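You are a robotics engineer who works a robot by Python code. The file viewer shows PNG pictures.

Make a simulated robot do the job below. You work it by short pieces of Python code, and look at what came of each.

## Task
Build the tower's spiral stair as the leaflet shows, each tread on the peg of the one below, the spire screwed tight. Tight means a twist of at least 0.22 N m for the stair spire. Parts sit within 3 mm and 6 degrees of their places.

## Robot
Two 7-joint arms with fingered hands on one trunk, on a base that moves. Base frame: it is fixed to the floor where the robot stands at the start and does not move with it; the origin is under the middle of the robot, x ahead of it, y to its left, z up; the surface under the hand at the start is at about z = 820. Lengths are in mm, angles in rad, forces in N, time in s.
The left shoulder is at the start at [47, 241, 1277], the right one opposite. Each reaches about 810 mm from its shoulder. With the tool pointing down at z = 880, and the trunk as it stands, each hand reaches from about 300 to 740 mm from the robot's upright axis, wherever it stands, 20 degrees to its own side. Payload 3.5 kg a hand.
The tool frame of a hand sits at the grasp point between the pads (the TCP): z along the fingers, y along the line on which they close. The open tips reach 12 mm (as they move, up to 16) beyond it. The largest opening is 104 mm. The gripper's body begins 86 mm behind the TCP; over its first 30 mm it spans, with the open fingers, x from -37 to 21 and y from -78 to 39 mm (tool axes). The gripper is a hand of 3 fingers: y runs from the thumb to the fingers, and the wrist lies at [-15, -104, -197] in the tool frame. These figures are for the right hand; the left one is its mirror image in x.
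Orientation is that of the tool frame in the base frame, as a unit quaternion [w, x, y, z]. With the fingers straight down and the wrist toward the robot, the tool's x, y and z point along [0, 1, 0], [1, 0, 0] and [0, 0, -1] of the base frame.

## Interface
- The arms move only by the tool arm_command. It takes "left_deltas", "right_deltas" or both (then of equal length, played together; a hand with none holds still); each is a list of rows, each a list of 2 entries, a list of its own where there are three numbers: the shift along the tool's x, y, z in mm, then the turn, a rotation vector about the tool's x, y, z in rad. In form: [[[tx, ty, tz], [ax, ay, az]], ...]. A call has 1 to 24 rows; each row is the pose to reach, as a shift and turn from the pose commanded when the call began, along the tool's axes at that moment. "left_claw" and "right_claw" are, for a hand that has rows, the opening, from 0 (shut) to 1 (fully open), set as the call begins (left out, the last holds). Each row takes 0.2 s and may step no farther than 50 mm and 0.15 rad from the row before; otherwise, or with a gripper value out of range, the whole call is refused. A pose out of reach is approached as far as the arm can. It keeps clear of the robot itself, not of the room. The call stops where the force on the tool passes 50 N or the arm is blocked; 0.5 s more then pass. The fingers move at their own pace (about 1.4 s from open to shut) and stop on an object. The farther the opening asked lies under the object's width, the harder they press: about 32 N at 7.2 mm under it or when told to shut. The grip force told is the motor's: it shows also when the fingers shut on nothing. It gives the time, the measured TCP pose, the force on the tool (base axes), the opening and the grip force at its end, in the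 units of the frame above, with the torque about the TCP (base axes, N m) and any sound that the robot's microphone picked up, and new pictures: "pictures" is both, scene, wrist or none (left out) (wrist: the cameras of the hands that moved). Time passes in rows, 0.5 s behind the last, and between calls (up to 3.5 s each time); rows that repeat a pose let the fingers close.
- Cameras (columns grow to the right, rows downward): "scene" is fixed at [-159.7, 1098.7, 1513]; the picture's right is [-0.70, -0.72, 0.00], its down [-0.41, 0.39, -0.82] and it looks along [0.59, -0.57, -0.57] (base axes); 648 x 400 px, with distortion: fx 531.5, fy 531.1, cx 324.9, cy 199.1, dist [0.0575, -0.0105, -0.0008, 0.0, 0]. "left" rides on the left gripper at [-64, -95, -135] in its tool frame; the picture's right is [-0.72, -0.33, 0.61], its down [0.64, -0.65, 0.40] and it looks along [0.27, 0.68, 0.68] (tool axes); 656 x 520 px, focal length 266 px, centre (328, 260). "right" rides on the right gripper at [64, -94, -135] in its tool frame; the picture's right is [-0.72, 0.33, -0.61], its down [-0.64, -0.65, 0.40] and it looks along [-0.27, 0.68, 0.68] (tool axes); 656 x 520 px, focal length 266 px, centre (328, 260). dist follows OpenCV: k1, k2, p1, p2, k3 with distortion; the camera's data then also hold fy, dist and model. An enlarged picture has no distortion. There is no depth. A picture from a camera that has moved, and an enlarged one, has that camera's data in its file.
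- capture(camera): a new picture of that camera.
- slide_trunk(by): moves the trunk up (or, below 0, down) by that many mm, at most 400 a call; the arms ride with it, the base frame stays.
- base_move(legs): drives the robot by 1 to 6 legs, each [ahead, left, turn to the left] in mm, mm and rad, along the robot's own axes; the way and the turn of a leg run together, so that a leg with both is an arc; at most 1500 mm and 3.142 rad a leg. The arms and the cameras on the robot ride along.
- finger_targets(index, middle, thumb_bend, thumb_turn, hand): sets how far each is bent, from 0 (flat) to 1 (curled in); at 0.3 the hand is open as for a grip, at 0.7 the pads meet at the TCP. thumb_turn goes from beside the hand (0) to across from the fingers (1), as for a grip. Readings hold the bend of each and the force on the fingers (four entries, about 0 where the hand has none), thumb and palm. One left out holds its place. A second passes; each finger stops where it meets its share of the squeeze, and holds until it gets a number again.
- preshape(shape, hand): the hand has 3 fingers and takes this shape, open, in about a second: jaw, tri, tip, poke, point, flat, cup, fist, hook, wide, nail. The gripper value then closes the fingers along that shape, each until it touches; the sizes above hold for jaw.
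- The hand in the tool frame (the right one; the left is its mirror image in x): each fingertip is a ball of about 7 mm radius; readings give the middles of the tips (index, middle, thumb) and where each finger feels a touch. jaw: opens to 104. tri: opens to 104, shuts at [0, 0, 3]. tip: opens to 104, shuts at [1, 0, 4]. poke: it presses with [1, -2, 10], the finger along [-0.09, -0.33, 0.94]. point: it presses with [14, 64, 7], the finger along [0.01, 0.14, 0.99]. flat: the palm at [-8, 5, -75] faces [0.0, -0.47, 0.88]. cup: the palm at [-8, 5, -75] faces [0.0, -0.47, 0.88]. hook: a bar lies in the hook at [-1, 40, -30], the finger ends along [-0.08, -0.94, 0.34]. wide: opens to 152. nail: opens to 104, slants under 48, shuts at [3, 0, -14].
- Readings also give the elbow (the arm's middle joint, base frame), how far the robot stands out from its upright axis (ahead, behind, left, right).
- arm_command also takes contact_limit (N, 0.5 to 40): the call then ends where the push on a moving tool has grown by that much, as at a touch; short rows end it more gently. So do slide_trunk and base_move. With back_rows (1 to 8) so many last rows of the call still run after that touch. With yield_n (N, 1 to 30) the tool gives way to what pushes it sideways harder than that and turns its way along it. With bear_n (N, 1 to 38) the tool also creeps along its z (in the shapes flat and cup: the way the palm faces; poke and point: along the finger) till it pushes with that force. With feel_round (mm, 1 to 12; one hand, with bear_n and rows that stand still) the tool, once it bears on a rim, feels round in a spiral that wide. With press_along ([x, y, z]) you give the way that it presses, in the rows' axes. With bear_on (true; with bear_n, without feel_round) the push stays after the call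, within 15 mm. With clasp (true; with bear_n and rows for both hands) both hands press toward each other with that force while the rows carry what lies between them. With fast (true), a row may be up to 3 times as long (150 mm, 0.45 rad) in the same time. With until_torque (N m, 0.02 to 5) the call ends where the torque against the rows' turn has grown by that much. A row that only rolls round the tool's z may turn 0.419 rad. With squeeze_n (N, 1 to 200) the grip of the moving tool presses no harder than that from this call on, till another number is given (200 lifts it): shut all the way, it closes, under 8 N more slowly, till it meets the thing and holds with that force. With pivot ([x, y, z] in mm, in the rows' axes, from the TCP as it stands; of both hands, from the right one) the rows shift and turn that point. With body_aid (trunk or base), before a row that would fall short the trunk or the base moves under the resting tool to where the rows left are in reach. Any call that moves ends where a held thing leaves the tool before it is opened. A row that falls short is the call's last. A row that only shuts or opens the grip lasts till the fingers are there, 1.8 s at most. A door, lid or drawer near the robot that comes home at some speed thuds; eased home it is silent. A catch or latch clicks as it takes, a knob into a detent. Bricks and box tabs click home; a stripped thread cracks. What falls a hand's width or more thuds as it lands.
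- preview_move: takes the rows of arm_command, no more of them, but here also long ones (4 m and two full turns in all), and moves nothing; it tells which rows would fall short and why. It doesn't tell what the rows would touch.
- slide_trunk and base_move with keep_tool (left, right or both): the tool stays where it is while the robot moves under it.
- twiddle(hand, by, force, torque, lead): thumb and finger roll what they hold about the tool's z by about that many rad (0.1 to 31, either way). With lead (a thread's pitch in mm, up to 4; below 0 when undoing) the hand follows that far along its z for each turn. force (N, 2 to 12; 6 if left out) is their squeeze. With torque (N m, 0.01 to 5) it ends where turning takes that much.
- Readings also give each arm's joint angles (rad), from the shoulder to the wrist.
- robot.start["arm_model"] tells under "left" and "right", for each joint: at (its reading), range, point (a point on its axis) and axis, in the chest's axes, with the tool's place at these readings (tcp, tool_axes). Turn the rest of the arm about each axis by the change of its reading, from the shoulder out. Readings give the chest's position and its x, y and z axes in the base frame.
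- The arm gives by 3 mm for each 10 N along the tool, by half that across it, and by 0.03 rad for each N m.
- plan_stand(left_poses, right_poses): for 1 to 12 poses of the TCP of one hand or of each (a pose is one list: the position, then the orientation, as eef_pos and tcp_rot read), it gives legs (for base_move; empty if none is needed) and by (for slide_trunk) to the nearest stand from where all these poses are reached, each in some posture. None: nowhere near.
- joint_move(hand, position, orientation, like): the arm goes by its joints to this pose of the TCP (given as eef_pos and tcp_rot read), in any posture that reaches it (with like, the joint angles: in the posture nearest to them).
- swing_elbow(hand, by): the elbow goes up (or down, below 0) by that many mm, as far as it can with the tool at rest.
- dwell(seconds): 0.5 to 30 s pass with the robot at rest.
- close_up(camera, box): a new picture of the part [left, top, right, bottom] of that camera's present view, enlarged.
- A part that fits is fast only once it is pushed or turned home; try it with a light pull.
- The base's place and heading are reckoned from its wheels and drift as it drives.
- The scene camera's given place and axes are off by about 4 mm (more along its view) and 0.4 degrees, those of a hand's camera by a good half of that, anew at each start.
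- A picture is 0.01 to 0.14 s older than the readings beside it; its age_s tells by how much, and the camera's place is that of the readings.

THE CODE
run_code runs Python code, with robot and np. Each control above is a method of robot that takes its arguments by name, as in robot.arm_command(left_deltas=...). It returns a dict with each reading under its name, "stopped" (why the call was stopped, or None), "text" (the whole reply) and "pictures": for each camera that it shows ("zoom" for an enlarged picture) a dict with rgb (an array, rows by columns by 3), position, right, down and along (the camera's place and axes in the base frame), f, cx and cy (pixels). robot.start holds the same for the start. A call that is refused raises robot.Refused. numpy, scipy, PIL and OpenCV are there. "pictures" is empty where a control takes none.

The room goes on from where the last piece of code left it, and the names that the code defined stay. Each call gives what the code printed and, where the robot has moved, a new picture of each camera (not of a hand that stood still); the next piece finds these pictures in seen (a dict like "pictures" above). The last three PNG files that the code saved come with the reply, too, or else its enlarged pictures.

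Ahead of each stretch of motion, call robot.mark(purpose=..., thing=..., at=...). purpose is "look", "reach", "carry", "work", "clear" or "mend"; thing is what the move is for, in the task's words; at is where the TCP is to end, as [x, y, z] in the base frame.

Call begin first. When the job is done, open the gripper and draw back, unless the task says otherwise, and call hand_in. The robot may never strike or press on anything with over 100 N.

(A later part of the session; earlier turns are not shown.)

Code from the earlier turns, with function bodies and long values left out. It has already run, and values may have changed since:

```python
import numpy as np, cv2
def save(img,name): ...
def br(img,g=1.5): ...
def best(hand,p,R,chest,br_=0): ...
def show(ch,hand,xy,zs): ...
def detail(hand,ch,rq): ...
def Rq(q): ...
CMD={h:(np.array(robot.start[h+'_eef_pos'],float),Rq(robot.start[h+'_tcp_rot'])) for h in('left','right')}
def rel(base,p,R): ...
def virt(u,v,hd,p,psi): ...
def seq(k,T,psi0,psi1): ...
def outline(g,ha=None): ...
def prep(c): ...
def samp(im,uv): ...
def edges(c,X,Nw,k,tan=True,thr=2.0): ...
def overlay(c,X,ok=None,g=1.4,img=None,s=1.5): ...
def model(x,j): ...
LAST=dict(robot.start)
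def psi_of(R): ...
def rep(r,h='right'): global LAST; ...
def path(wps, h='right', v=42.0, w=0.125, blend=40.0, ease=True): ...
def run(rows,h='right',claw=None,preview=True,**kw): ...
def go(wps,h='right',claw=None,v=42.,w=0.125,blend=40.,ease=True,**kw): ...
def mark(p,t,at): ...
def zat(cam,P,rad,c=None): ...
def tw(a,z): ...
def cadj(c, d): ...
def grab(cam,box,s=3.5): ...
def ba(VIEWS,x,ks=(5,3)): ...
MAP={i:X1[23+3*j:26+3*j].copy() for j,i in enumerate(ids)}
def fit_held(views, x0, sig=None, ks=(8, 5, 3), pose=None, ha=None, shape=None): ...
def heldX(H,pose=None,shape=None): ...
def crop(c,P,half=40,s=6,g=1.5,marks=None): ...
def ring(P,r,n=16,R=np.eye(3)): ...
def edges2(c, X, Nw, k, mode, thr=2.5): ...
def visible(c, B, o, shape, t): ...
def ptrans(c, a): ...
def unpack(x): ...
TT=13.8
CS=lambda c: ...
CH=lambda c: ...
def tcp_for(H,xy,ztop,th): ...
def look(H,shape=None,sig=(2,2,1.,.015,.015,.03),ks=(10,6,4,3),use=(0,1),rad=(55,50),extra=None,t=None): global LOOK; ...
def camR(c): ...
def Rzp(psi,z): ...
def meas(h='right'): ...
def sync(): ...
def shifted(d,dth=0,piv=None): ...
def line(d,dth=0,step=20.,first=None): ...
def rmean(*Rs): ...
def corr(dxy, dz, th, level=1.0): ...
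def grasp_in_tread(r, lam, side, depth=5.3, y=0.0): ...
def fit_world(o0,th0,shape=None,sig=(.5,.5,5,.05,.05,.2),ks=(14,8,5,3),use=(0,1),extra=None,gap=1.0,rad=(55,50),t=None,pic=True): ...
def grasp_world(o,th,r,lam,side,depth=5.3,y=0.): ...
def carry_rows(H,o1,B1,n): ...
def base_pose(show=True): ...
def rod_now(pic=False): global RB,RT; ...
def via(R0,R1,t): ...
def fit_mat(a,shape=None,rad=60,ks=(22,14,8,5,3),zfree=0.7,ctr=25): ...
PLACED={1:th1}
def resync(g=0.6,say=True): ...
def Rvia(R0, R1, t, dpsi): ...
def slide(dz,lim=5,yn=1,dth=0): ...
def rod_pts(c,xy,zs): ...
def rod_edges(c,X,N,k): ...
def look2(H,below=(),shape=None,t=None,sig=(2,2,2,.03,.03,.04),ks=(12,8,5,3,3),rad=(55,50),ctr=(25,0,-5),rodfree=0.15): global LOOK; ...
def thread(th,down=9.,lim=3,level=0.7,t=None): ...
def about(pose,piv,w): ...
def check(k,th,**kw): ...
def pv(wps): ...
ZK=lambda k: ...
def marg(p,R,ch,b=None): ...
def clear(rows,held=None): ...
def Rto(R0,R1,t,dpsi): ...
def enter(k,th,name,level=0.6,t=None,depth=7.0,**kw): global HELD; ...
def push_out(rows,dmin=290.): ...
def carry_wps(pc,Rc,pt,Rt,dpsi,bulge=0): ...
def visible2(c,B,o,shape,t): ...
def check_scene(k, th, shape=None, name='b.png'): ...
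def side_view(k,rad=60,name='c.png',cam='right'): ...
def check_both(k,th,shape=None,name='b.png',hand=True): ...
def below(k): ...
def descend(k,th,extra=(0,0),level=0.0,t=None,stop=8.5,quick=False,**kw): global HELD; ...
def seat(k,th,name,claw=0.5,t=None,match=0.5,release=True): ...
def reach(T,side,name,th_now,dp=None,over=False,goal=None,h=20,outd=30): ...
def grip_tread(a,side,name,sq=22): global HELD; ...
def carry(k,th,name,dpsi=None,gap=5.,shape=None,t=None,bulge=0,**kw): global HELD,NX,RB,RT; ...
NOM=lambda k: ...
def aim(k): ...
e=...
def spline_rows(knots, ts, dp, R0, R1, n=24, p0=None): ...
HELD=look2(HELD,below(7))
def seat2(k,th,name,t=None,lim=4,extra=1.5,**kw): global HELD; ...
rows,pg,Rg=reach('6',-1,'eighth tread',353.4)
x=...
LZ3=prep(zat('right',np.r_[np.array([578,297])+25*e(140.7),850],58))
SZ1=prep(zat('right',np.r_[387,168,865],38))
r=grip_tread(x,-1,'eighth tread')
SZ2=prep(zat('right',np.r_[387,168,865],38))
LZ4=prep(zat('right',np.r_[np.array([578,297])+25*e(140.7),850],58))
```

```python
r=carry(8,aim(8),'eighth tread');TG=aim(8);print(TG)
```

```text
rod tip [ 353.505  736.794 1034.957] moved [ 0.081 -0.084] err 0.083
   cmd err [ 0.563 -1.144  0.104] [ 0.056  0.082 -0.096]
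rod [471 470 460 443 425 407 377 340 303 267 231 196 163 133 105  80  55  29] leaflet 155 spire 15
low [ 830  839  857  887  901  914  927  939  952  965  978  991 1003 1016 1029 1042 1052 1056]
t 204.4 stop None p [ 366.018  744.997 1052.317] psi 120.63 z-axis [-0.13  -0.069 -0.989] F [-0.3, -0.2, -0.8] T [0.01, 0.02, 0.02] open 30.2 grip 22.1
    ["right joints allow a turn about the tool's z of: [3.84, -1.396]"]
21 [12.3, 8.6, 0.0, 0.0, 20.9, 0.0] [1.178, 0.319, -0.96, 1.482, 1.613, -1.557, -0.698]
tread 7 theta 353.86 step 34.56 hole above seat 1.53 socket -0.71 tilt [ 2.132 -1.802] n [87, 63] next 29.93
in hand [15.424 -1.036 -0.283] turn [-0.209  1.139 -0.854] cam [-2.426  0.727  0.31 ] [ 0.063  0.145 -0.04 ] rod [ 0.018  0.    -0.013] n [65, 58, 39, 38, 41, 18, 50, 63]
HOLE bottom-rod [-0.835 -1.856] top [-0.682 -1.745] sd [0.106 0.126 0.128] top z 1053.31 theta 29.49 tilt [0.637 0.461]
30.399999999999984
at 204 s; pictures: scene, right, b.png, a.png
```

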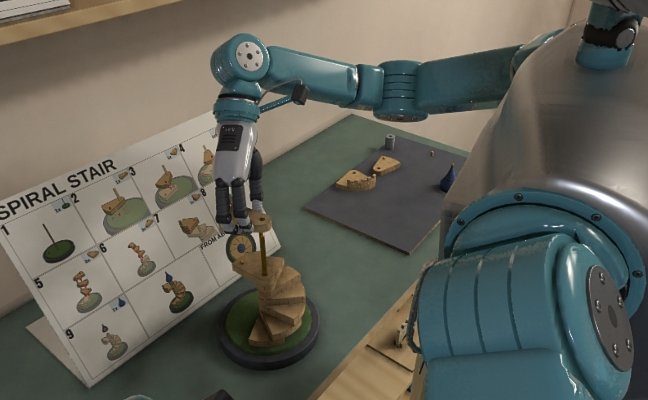

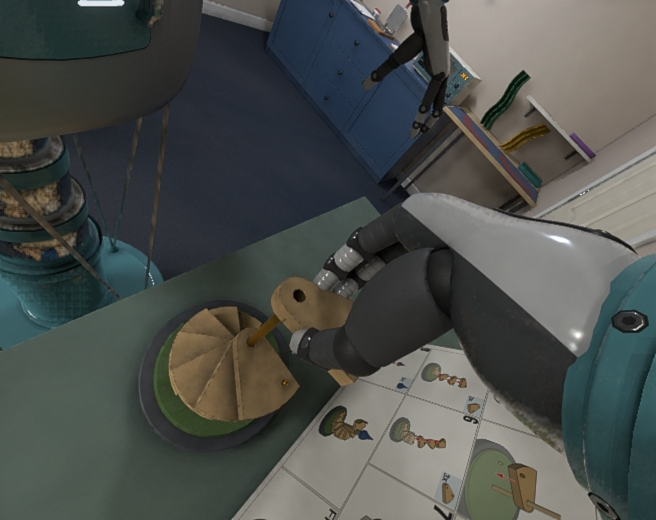

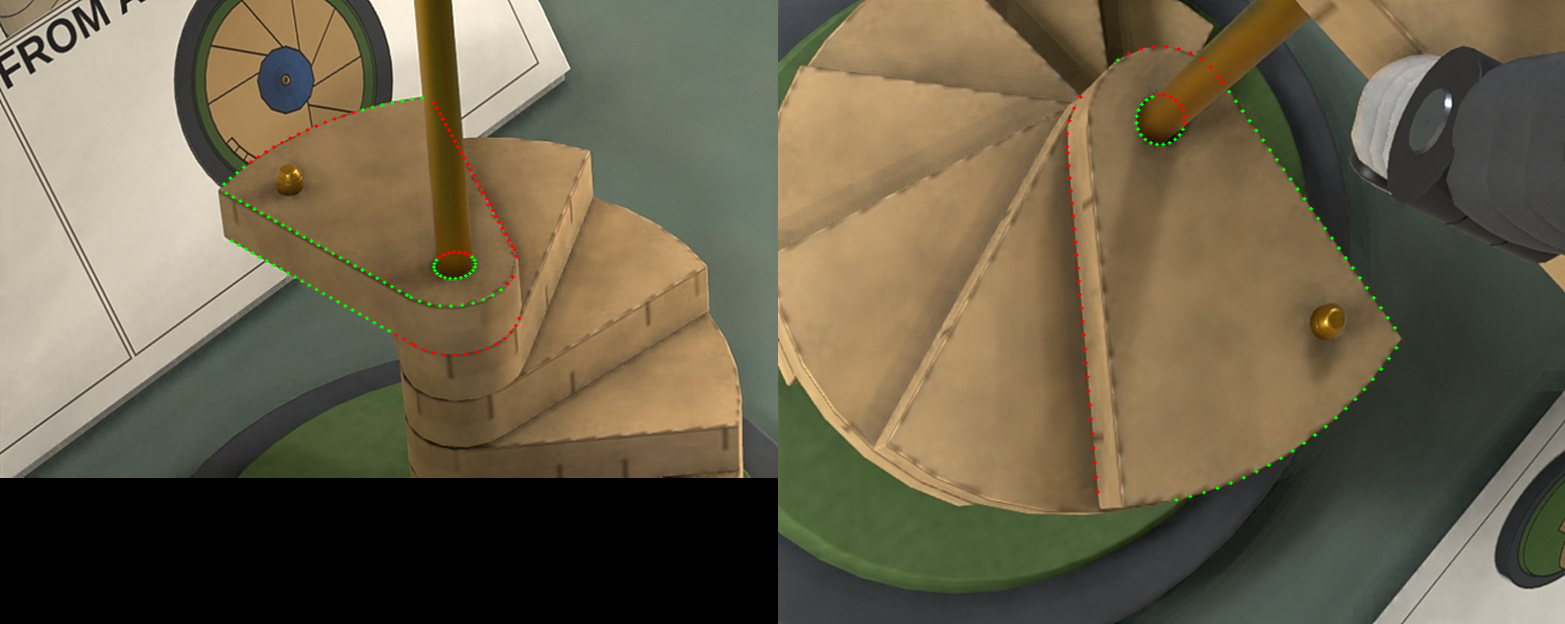

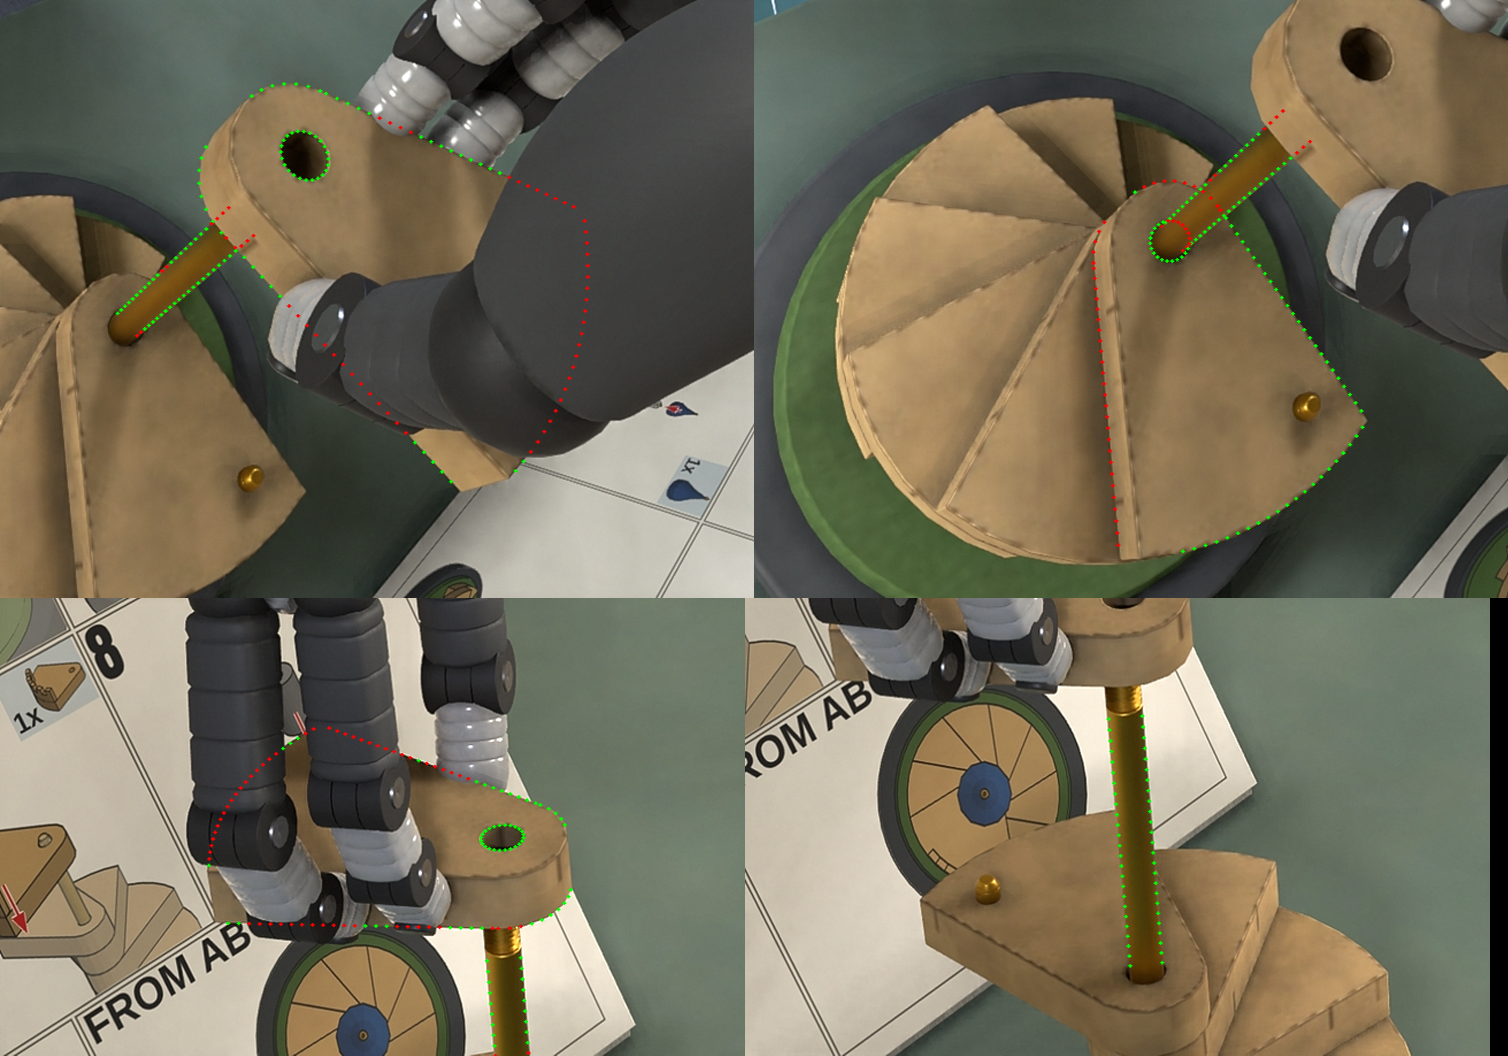

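```python
TG=30.3
r=enter(8,TG,'eighth tread',level=0.7,depth=7.5)
if not r['stopped'] and np.linalg.norm(LOOK['err'])<1.3:
    r=descend(8,TG,extra=(0.12,-0.1),stop=9)
```

```text
t 206.0 stop None p [ 364.17   745.879 1039.147] psi 121.66 z-axis [-0.12  -0.064 -0.991] F [0.2, -0.1, 0.0] T [0.02, -0.01, -0.01] open 30.0 grip 22.1
    ["right joints allow a turn about the tool's z of: [4.014, -1.745]"]
in hand [15.245 -1.266 -0.357] turn [ 0.375  0.    -0.072] cam [ 0.285  0.976 -0.492] [0.108 0.088 0.051] rod [ 0.024 -0.009 -0.018] n [63, 53, 34, 33, 36, 25, 46, 63]
HOLE bottom-rod [-0.672  0.024] top [-0.567 -0.027] sd [0.113 0.129 0.132] top z 1041.81 theta 30.43 tilt [ 0.437 -0.213]
exec err [-0.91   0.083  0.496]
t 207.4 stop None p [ 365.368  745.997 1031.795] psi 121.62 z-axis [-0.121 -0.065 -0.99 ] F [-0.1, -0.4, -0.5] T [0.0, -0.01, 0.01] open 29.9 grip 22.4
    ["right joints allow a turn about the tool's z of: [3.84, -1.396]"]
t 210.5 stop None p [366.339 745.823 968.682] psi 121.57 z-axis [-0.122 -0.064 -0.991] F [-2.4, 1.7, 0.3] T [0.02, 0.02, -0.05] open 30.2 grip 22.2
    ["right joints allow a turn about the tool's z of: [3.84, -1.222]"]
[13.4, 8.8, 0.1, 0.0, 20.6, 0.1]
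in hand [15.155 -1.312 -0.727] turn [ 0.033  0.663 -0.023] cam [-1.202  0.325  1.026] [ 0.036 -0.017  0.005] rod [-0.002 -0.013  0.141] n [39, 27, 33, 37, 24, 32, 31, 16]
HOLE bottom-rod [-0.062 -0.212] top [ 0.192 -0.164] sd [0.142 0.215 0.241] top z 969.99 theta 30.37 tilt [1.051 0.199]
exec err [-0.204 -0.043  1.424]
at 210 s; pictures: scene, right, a.png
```

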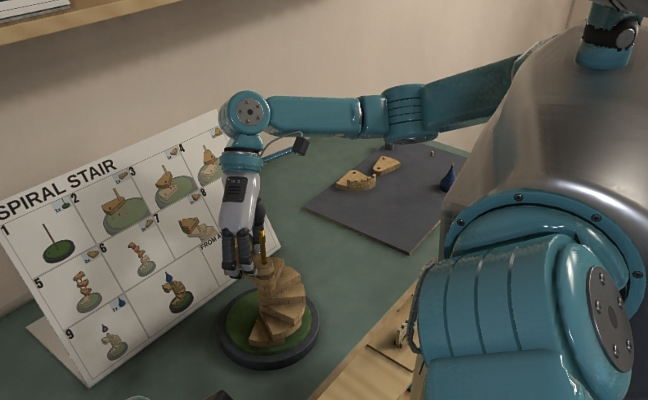

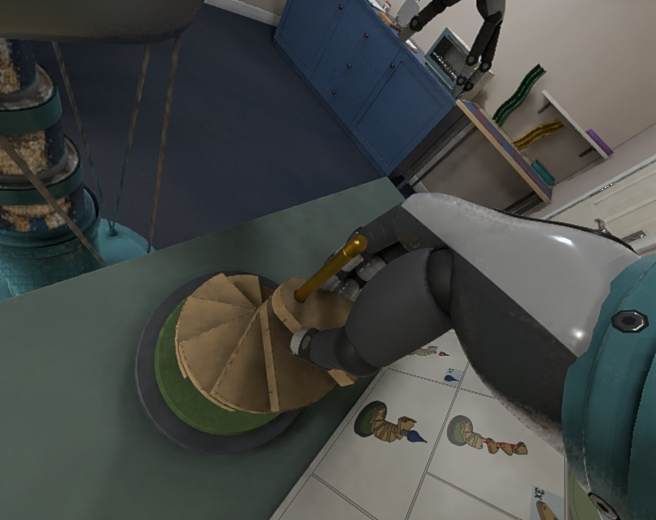

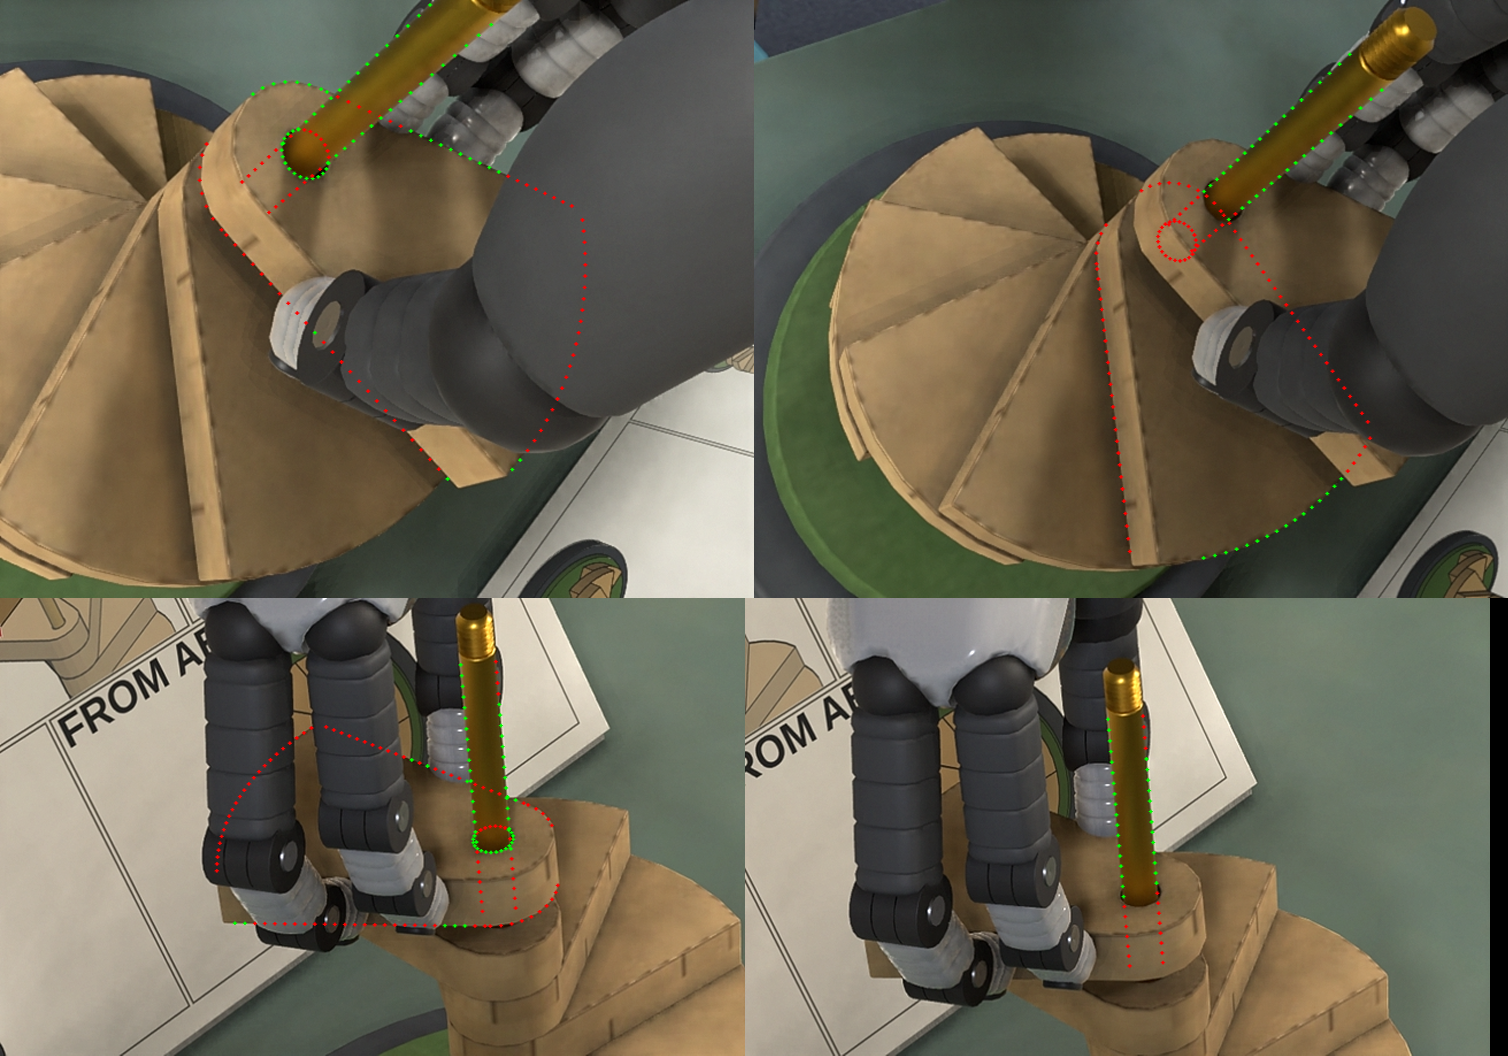

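```python
def seat2(k,th,name,t=None,lim=4,extra=0.0,off=(0,0),rel_ok=2.6,**kw):
    global HELD
    t=t or TT;CMD['right']=(LOOK['pt'],LOOK['Rt']);p1,R1=corr(-0.6*LOOK['mid']+np.array(off),0,th,0.6)
    D=LOOK['o'][2]-ZK(k)+extra
    zs=np.r_[1.0,np.linspace(1.0,D,max(3,int(D/1.7)))[1:]]
    r=run([(p1-[0,0,z],R1) for z in zs],contact_limit=lim)
    print(r['right_finger forces']);HELD=look2(HELD,below(k),t=t,**kw);h=LOOK['o'][2]-ZK(k);print('above seat %.2f'%h)
    if h<rel_ok:
        CMD['right']=(LOOK['pt'],LOOK['Rt']);mark('clear',name,LOOK['pt']+[0,0,0.3]);r=run([(LOOK['pt']+[0,0,0.3],LOOK['Rt'])],claw=0.5);return True
    return False
ok=seat2(8,30.2,'eighth tread',extra=-0.5,off=(-0.4,0.25))
if ok: NX=check_both(8,30.2)
```

```text
t 211.9 stop None p [365.55  747.703 956.992] psi 121.59 z-axis [-0.109 -0.063 -0.992] F [-0.3, 0.0, 0.9] T [-0.03, 0.05, 0.02] open 30.2 grip 22.4
    ["right joints allow a turn about the tool's z of: [2.094, -1.222]"]
[12.7, 8.7, 0.1, 0.0, 21.2, 0.1]
in hand [15.05  -1.78  -1.156] turn [1.396 0.792 0.251] cam [-1.112  0.397 -0.798] [-0.002 -0.015 -0.065] rod [-0.021  0.001  0.093] n [39, 24, 37, 42, 28, 40, 40, 17]
HOLE bottom-rod [0.011 0.319] top [0.403 0.167] sd [0.11  0.201 0.234] top z 959.80 theta 30.67 tilt [ 1.627 -0.631]
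above seat 0.61
t 213.4 stop None p [364.424 745.924 956.991] psi 121.57 z-axis [-0.11  -0.062 -0.992] F [0.1, 0.8, -0.2] T [0.0, 0.02, -0.03] open 51.6 grip 0.1
    ["right joints allow a turn about the tool's z of: [2.094, -1.222]"]
tread 8 theta 31.35 step 37.49 hole above seat 2.05 socket 0.23 tilt [2.083 0.662] n [35, 39] next 67.37
at 213 s; pictures: scene, right, a.png, b.png
```

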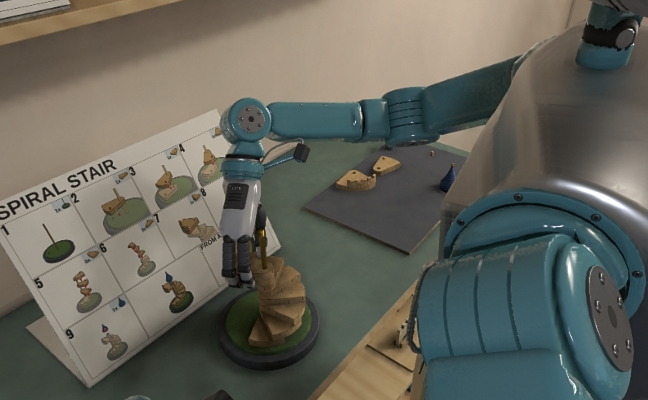

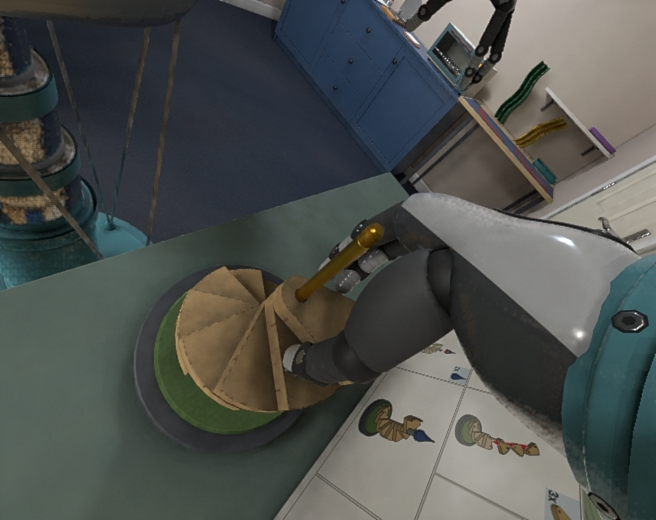

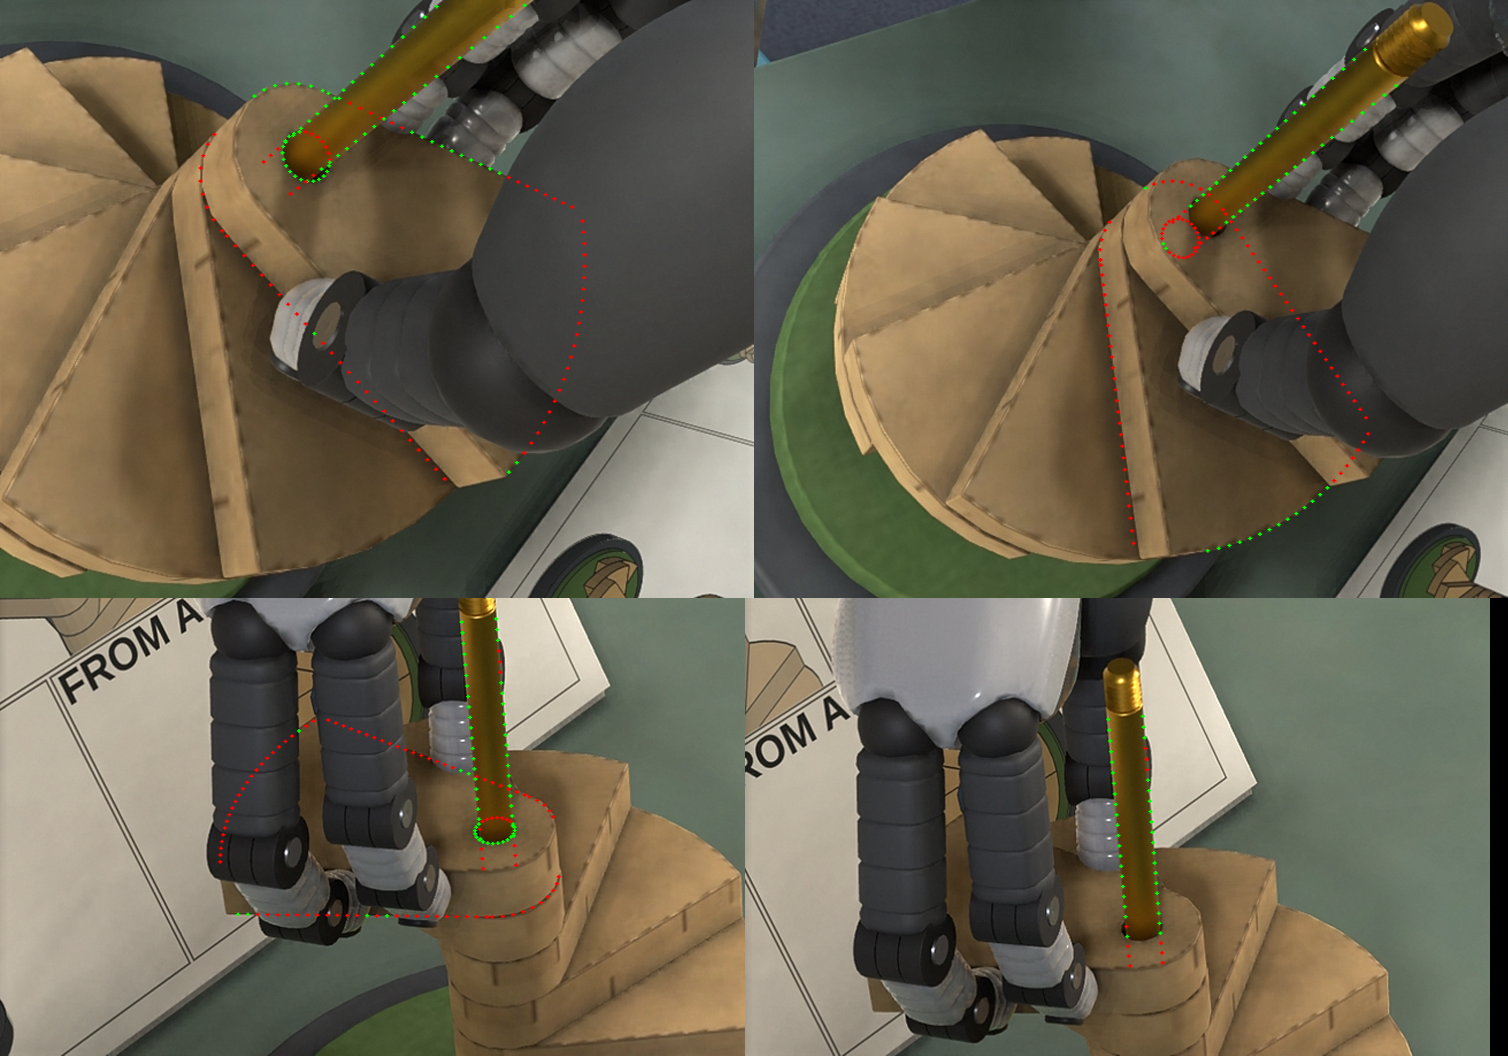

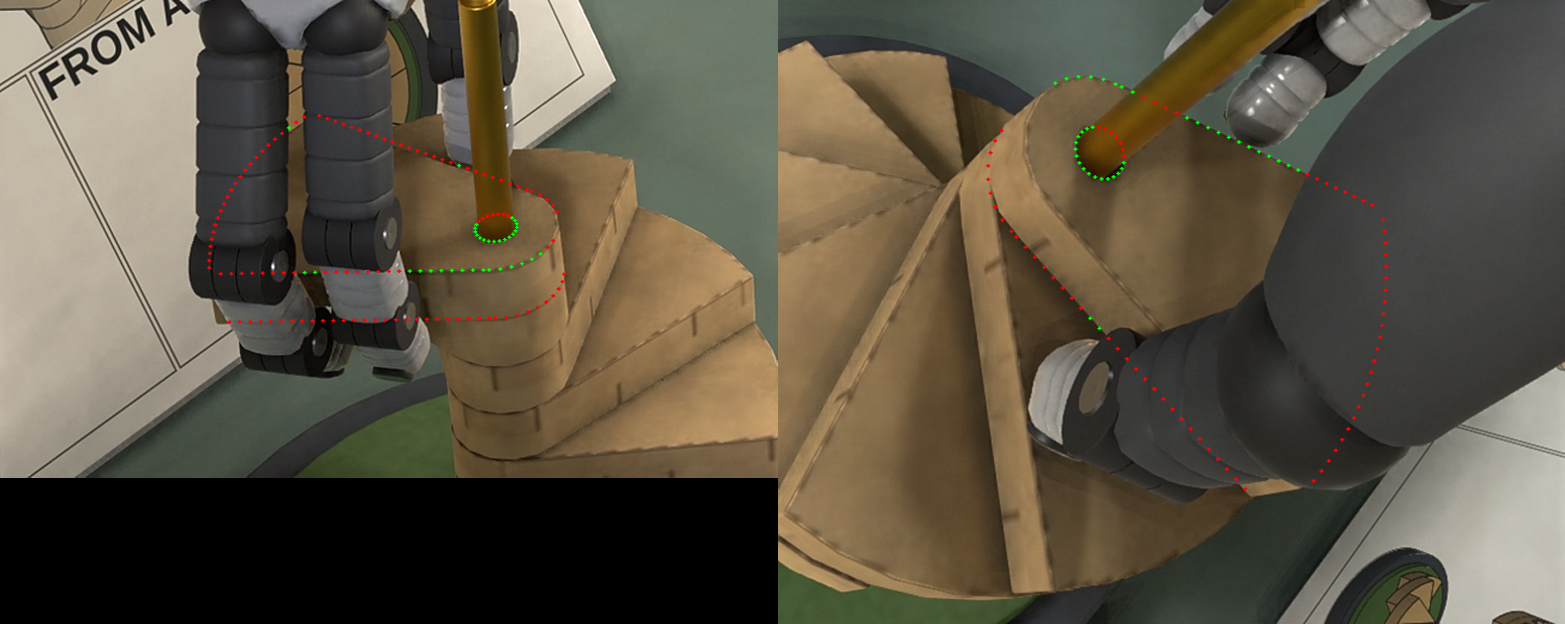

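```python
rows,pg,Rg=reach('7',-1,'ninth tread',31,over=True)
for p,R in rows: print(np.round(p),round(psi_of(R)))
print(robot.preview_move(right_deltas=[rel(CMD['right'],*a) for a in rows])['text'])
```

```text
cmd err [-0.435  0.428 -0.379] [ 0.039  0.136 -0.105]
22 turn -113
rod [ 14  18  25  27  21  20  40  68  95 125 157 191 228 266 305 344 382 407 426 445 461 467] leaflet 124 spire 100
low [ 945  953  974 1014 1046 1054 1054 1043 1030 1018 1005  993  980  967  955  942  930  917  904  889  862  849]
[366. 747. 963.] 122
[368. 748. 977.] 122
[ 372.  750. 1018.] 122
[ 375.  751. 1057.] 121
[ 383.  722. 1068.] 117
[ 393.  682. 1068.] 111
[ 403.  644. 1067.] 104
[ 414.  611. 1056.] 98
[ 425.  580. 1044.] 91
[ 436.  549. 1031.] 84
[ 448.  518. 1019.] 77
[ 459.  487. 1006.] 70
[470. 455. 993.] 63
[481. 424. 981.] 56
[493. 393. 968.] 49
[504. 362. 956.] 42
[515. 331. 943.] 35
[526. 299. 931.] 28
[537. 268. 918.] 21
[548. 239. 903.] 14
[553. 226. 876.] 10
[554. 221. 863.] 8
every row is in reach
right fingertips at the last pose, as now bent (base frame): [[584.0, 231.0, 860.0], [587.0, 215.0, 857.0], [518.0, 216.0, 860.0]]
at 213 s; pictures: scene
```

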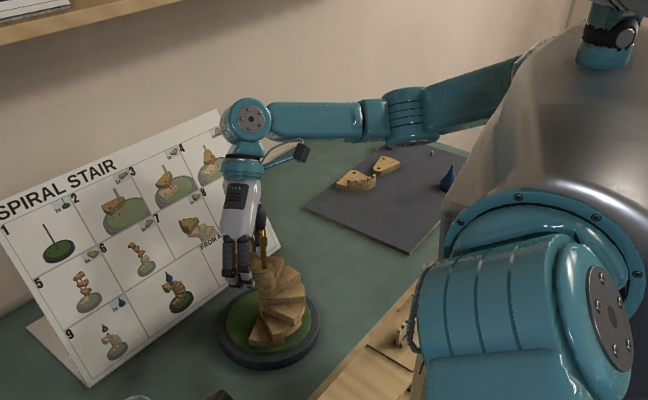

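```python
mark('reach','ninth tread',pg)
r=run(rows,claw=0.5)
if r: print(r['right_joint angles']);x=fit_mat(MAP['7'],zfree=1.0);NX=check_both(8,PLACED[8])
```

```text
t 218.2 stop None p [551.336 219.92  861.298] psi 8.08 z-axis [-0.02   0.155 -0.988] F [0.7, 0.3, 0.0] T [0.01, -0.04, 0.01] open 52.3 grip 0.0
    ["right joints allow a turn about the tool's z of: [0.0, 0.0]"]
[0.267, 1.3, -0.618, 1.232, 1.728, -0.457, -0.169]
mat fit [550.505 235.832 -81.892 843.845] diff [-0.984 -2.737 -0.03  -0.555] n 72 med 0.18
tread 8 theta 31.25 step 37.39 hole above seat 1.77 socket -0.85 tilt [ 3.225 -0.046] n [87] next 67.22
at 218 s; pictures: scene, right, a.png, b.png
```

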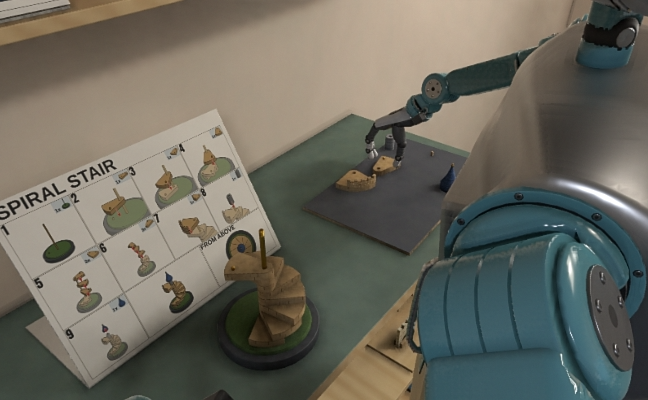

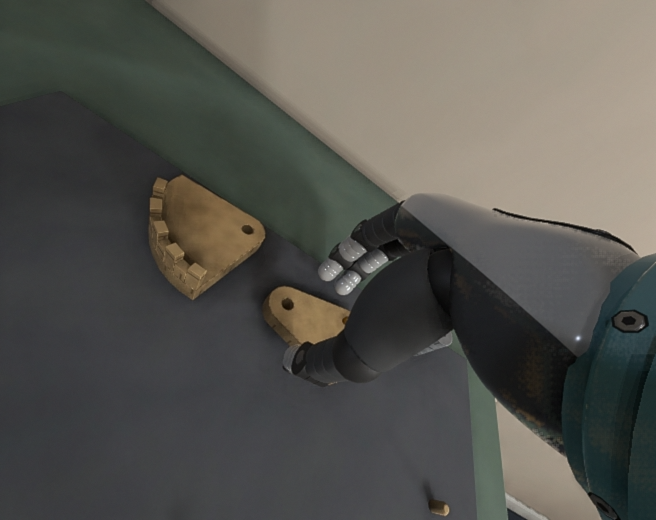

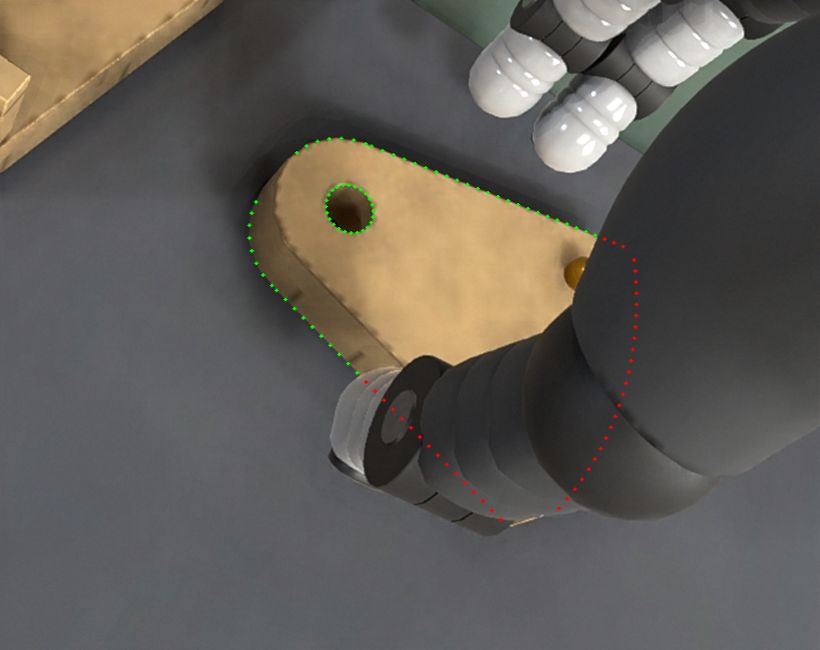

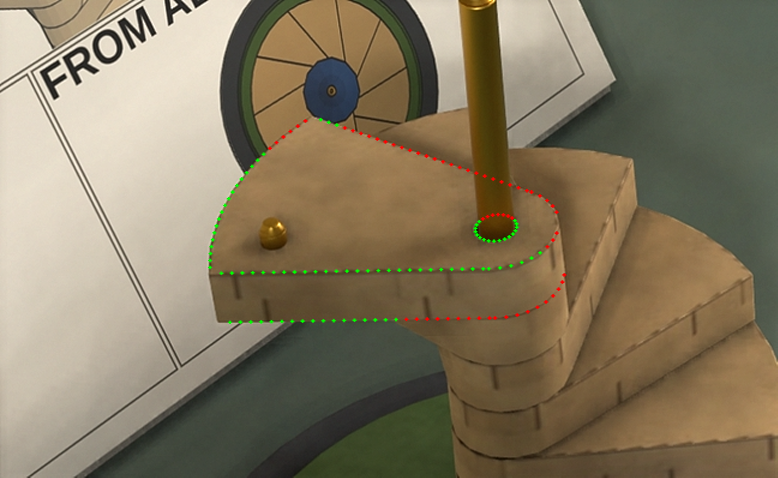

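```python
LZ5=prep(zat('right',np.r_[np.array([578,297])+25*e(140.7),850],55))
r=grip_tread(x,-1,'ninth tread')
LZ6=prep(zat('right',np.r_[np.array([578,297])+25*e(140.7),850],55))
ff=r['right_finger forces']
if min(ff[0],ff[1],ff[4])>3 and abs(HELD[0][0]-15.5)<2.5:
    r=carry(9,aim(9),'ninth tread');TG=aim(9);print(TG)
```

```text
cmd err [-3.573 -1.575 -0.608] [ 0.01  -0.079 -0.076]
t 220.8 stop stopped in row 8 (right hand): the force on the tool changed by as much as was asked; the commanded pose now lies on the row's line, as far along as the tool got p [555.01  218.857 840.6  ] psi 8.08 z-axis [-0.016  0.154 -0.988] F [-0.6, 0.1, -0.3] T [0.0, -0.01, 0.02] open 52.8 grip 0.0
    ["right joints allow a turn about the tool's z of: [0.0, 0.0]", "stopped in row 8 (right hand): the force on the tool changed by as much as was asked; the commanded pose now lies on the row's line, as far along as the tool got"]
down at [ 1.111 -0.239 -1.669] [0.0, 0.3, 0.1, 0.0, 0.0, 0.1]
t 222.6 stop None p [554.118 220.965 841.789] psi 8.12 z-axis [-0.029  0.153 -0.988] F [0.5, -0.9, -0.2] T [-0.03, -0.01, 0.02] open 32.2 grip 22.3
    ["right joints allow a turn about the tool's z of: [0.0, 0.0]"]
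[12.0, 7.2, 0.0, 0.0, 18.9, 0.0] [[6.1, 19.9, 3.5], [-11.1, 24.8, 3.3], [0.5, -25.2, 2.5]]
in hand [15.157 -1.9   -0.352] turn [0.32  0.47  0.195] scene gap [0. 0. 0.] n [68, 0] med 0.20
hole-rod [ 196.683 -501.37 ] scene [ 196.683 -501.37 ] top z 844.51 theta -81.68 tilt deg [ 0.145 -0.412]
rod tip [ 353.334  736.946 1034.957] moved [-0.131  0.109] err 0.103
   cmd err [ 0.56   1.287 -0.055] [-0.206  0.319 -0.048]
rod [469 467 456 440 426 412 384 346 309 273 237 203 171 141 115  91  67  44  22] leaflet 125 spire 87
low [ 829  839  860  890  902  914  925  937  949  961  973  985  997 1009 1020 1032 1044 1053 1056]
t 227.5 stop None p [ 358.941  751.823 1051.6  ] psi 155.98 z-axis [-0.055 -0.145 -0.988] F [0.1, 0.3, -0.7] T [0.0, -0.04, 0.01] open 31.4 grip 21.6
    ["right joints allow a turn about the tool's z of: [4.363, -0.698]"]
22 [14.0, 6.0, 0.1, 0.1, 19.5, 0.0] [1.395, 0.12, -1.216, 1.094, 1.859, -1.77, -1.314]
tread 8 theta 31.16 step 37.30 hole above seat 2.05 socket -0.75 tilt [ 3.441 -0.008] n [89, 65] next 67.19
in hand [14.895 -1.008 -0.294] turn [-0.666 -0.049 -2.303] cam [-1.098  0.43  -1.169] [ 0.009  0.061 -0.025] rod [0.019 0.019 0.055] n [63, 49, 32, 32, 31, 26, 40, 64]
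HOLE bottom-rod [ 1.553 -0.199] top [ 1.406 -0.059] sd [0.139 0.13  0.158] top z 1054.38 theta 63.87 tilt [-0.609  0.58 ]
66.58764598208174
at 227 s; pictures: scene, right, b.png, a.png
```

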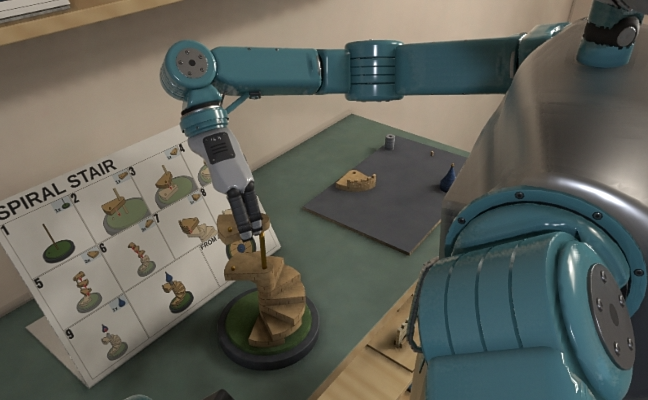

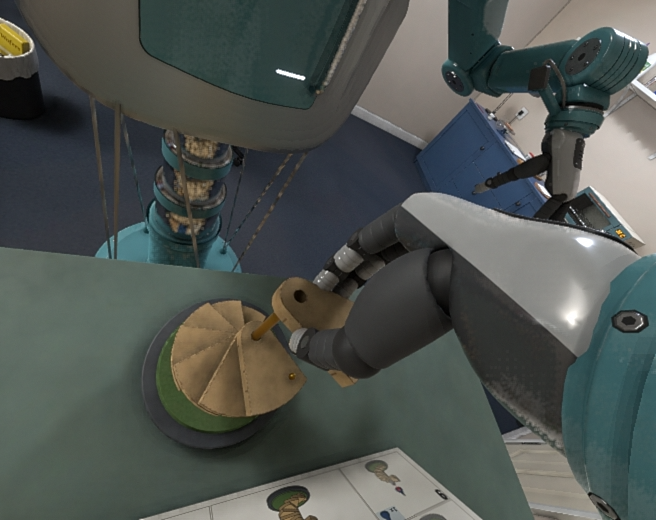

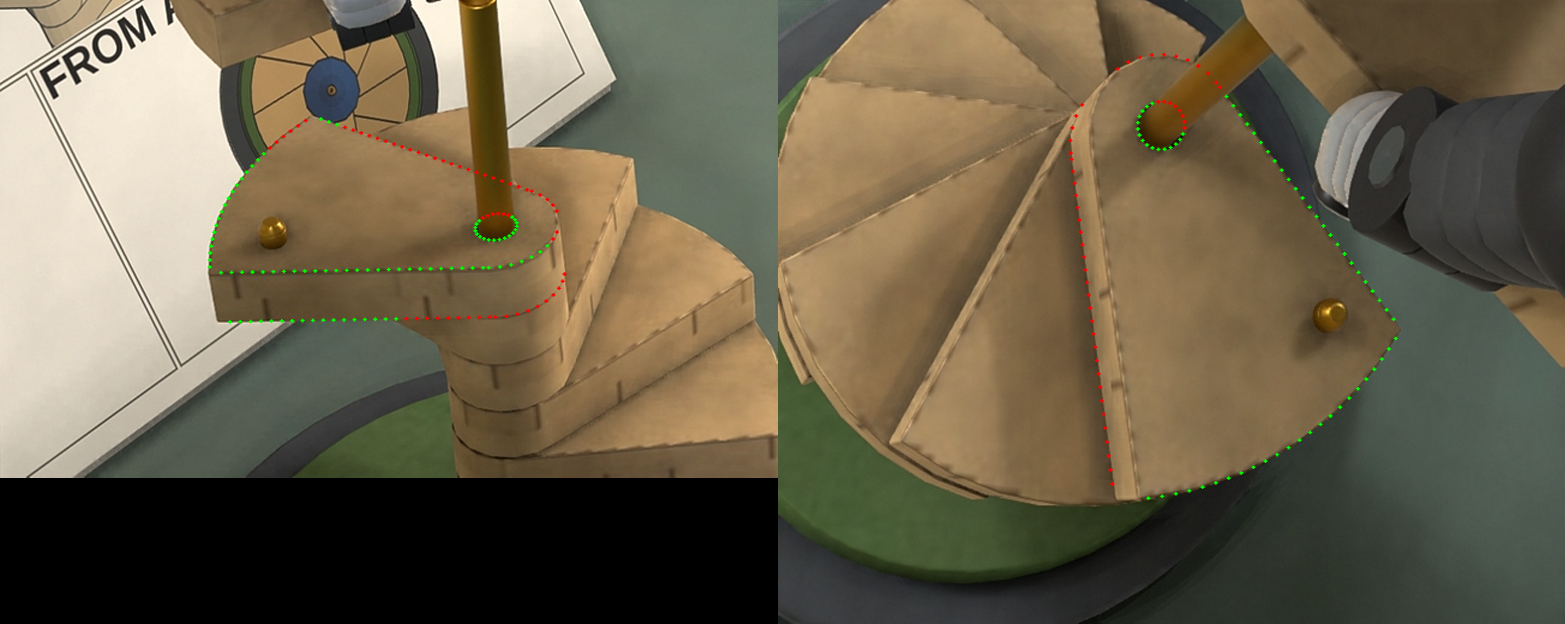

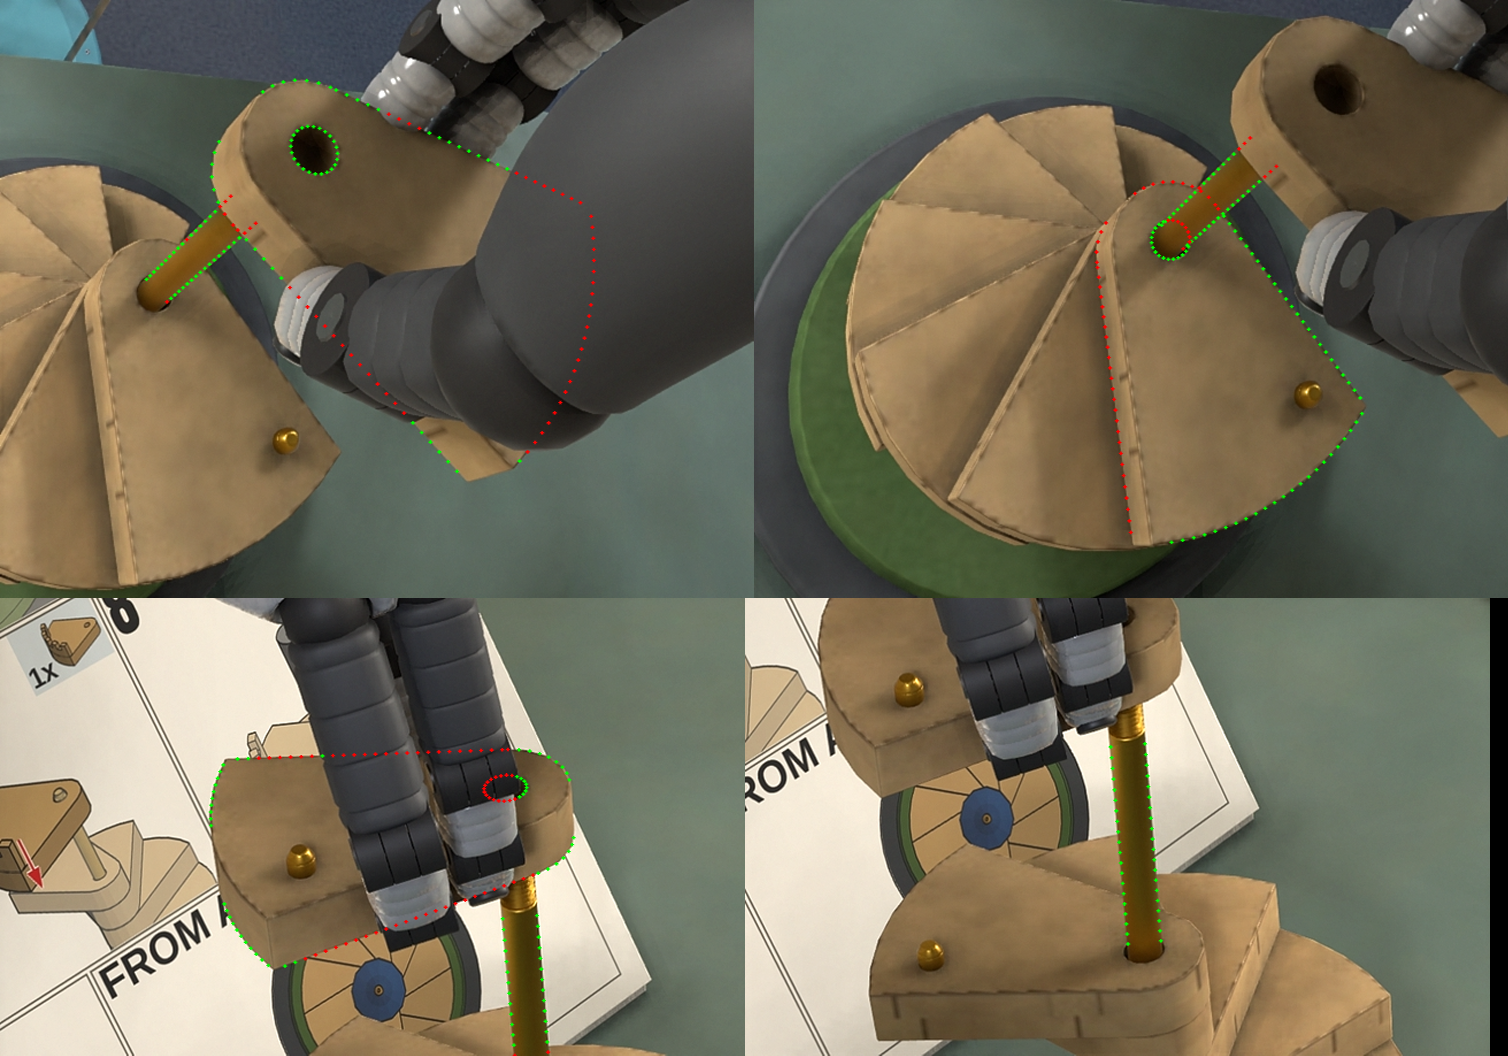

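```python
TG=66.9
r=enter(9,TG,'ninth tread',level=0.7,depth=7.5)
if not r['stopped'] and np.linalg.norm(LOOK['err'])<1.3:
    r=descend(9,TG,extra=(0.12,-0.1),stop=9)
```

```text
t 229.2 stop None p [ 357.33   750.54  1037.778] psi 159.16 z-axis [-0.053 -0.138 -0.989] F [-0.4, -0.2, -1.0] T [-0.02, 0.01, 0.01] open 30.9 grip 21.4
    ["right joints allow a turn about the tool's z of: [4.363, -0.698]"]
in hand [14.32  -1.587 -0.352] turn [0.542 0.666 1.155] cam [ 1.03  -0.043 -0.371] [0.07  0.037 0.045] rod [0.05  0.034 0.095] n [62, 49, 26, 26, 25, 29, 32, 63]
HOLE bottom-rod [0.171 0.511] top [0.301 0.618] sd [0.136 0.109 0.158] top z 1041.16 theta 68.19 tilt [0.54  0.446]
exec err [-0.416  0.282 -0.03 ]
t 230.7 stop stopped in row 5 (right hand): the force on the tool changed by as much as was asked; the commanded pose now lies on the row's line, as far along as the tool got p [ 357.79   750.627 1036.702] psi 158.02 z-axis [-0.058 -0.138 -0.989] F [-1.4, 0.3, 1.5] T [-0.04, 0.01, -0.02] open 30.8 grip 21.5
    ["right joints allow a turn about the tool's z of: [4.363, -0.698]", "stopped in row 5 (right hand): the force on the tool changed by as much as was asked; the commanded pose now lies on the row's line, as far along as the tool got"]
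[13.5, 6.1, 0.1, 0.1, 19.2, 0.1]
in hand [14.131 -1.522 -0.711] turn [0.058 1.282 0.014] cam [-0.307 -0.058  0.255] [ 0.014  0.026 -0.058] rod [0.03  0.029 0.085] n [62, 50, 25, 24, 23, 30, 32, 60]
HOLE bottom-rod [ 0.094 -0.211] top [0.367 0.186] sd [0.139 0.116 0.175] top z 1039.27 theta 67.13 tilt [1.133 1.648]
exec err [ 0.036 -0.046 56.891]
at 231 s; pictures: scene, right, a.png
```

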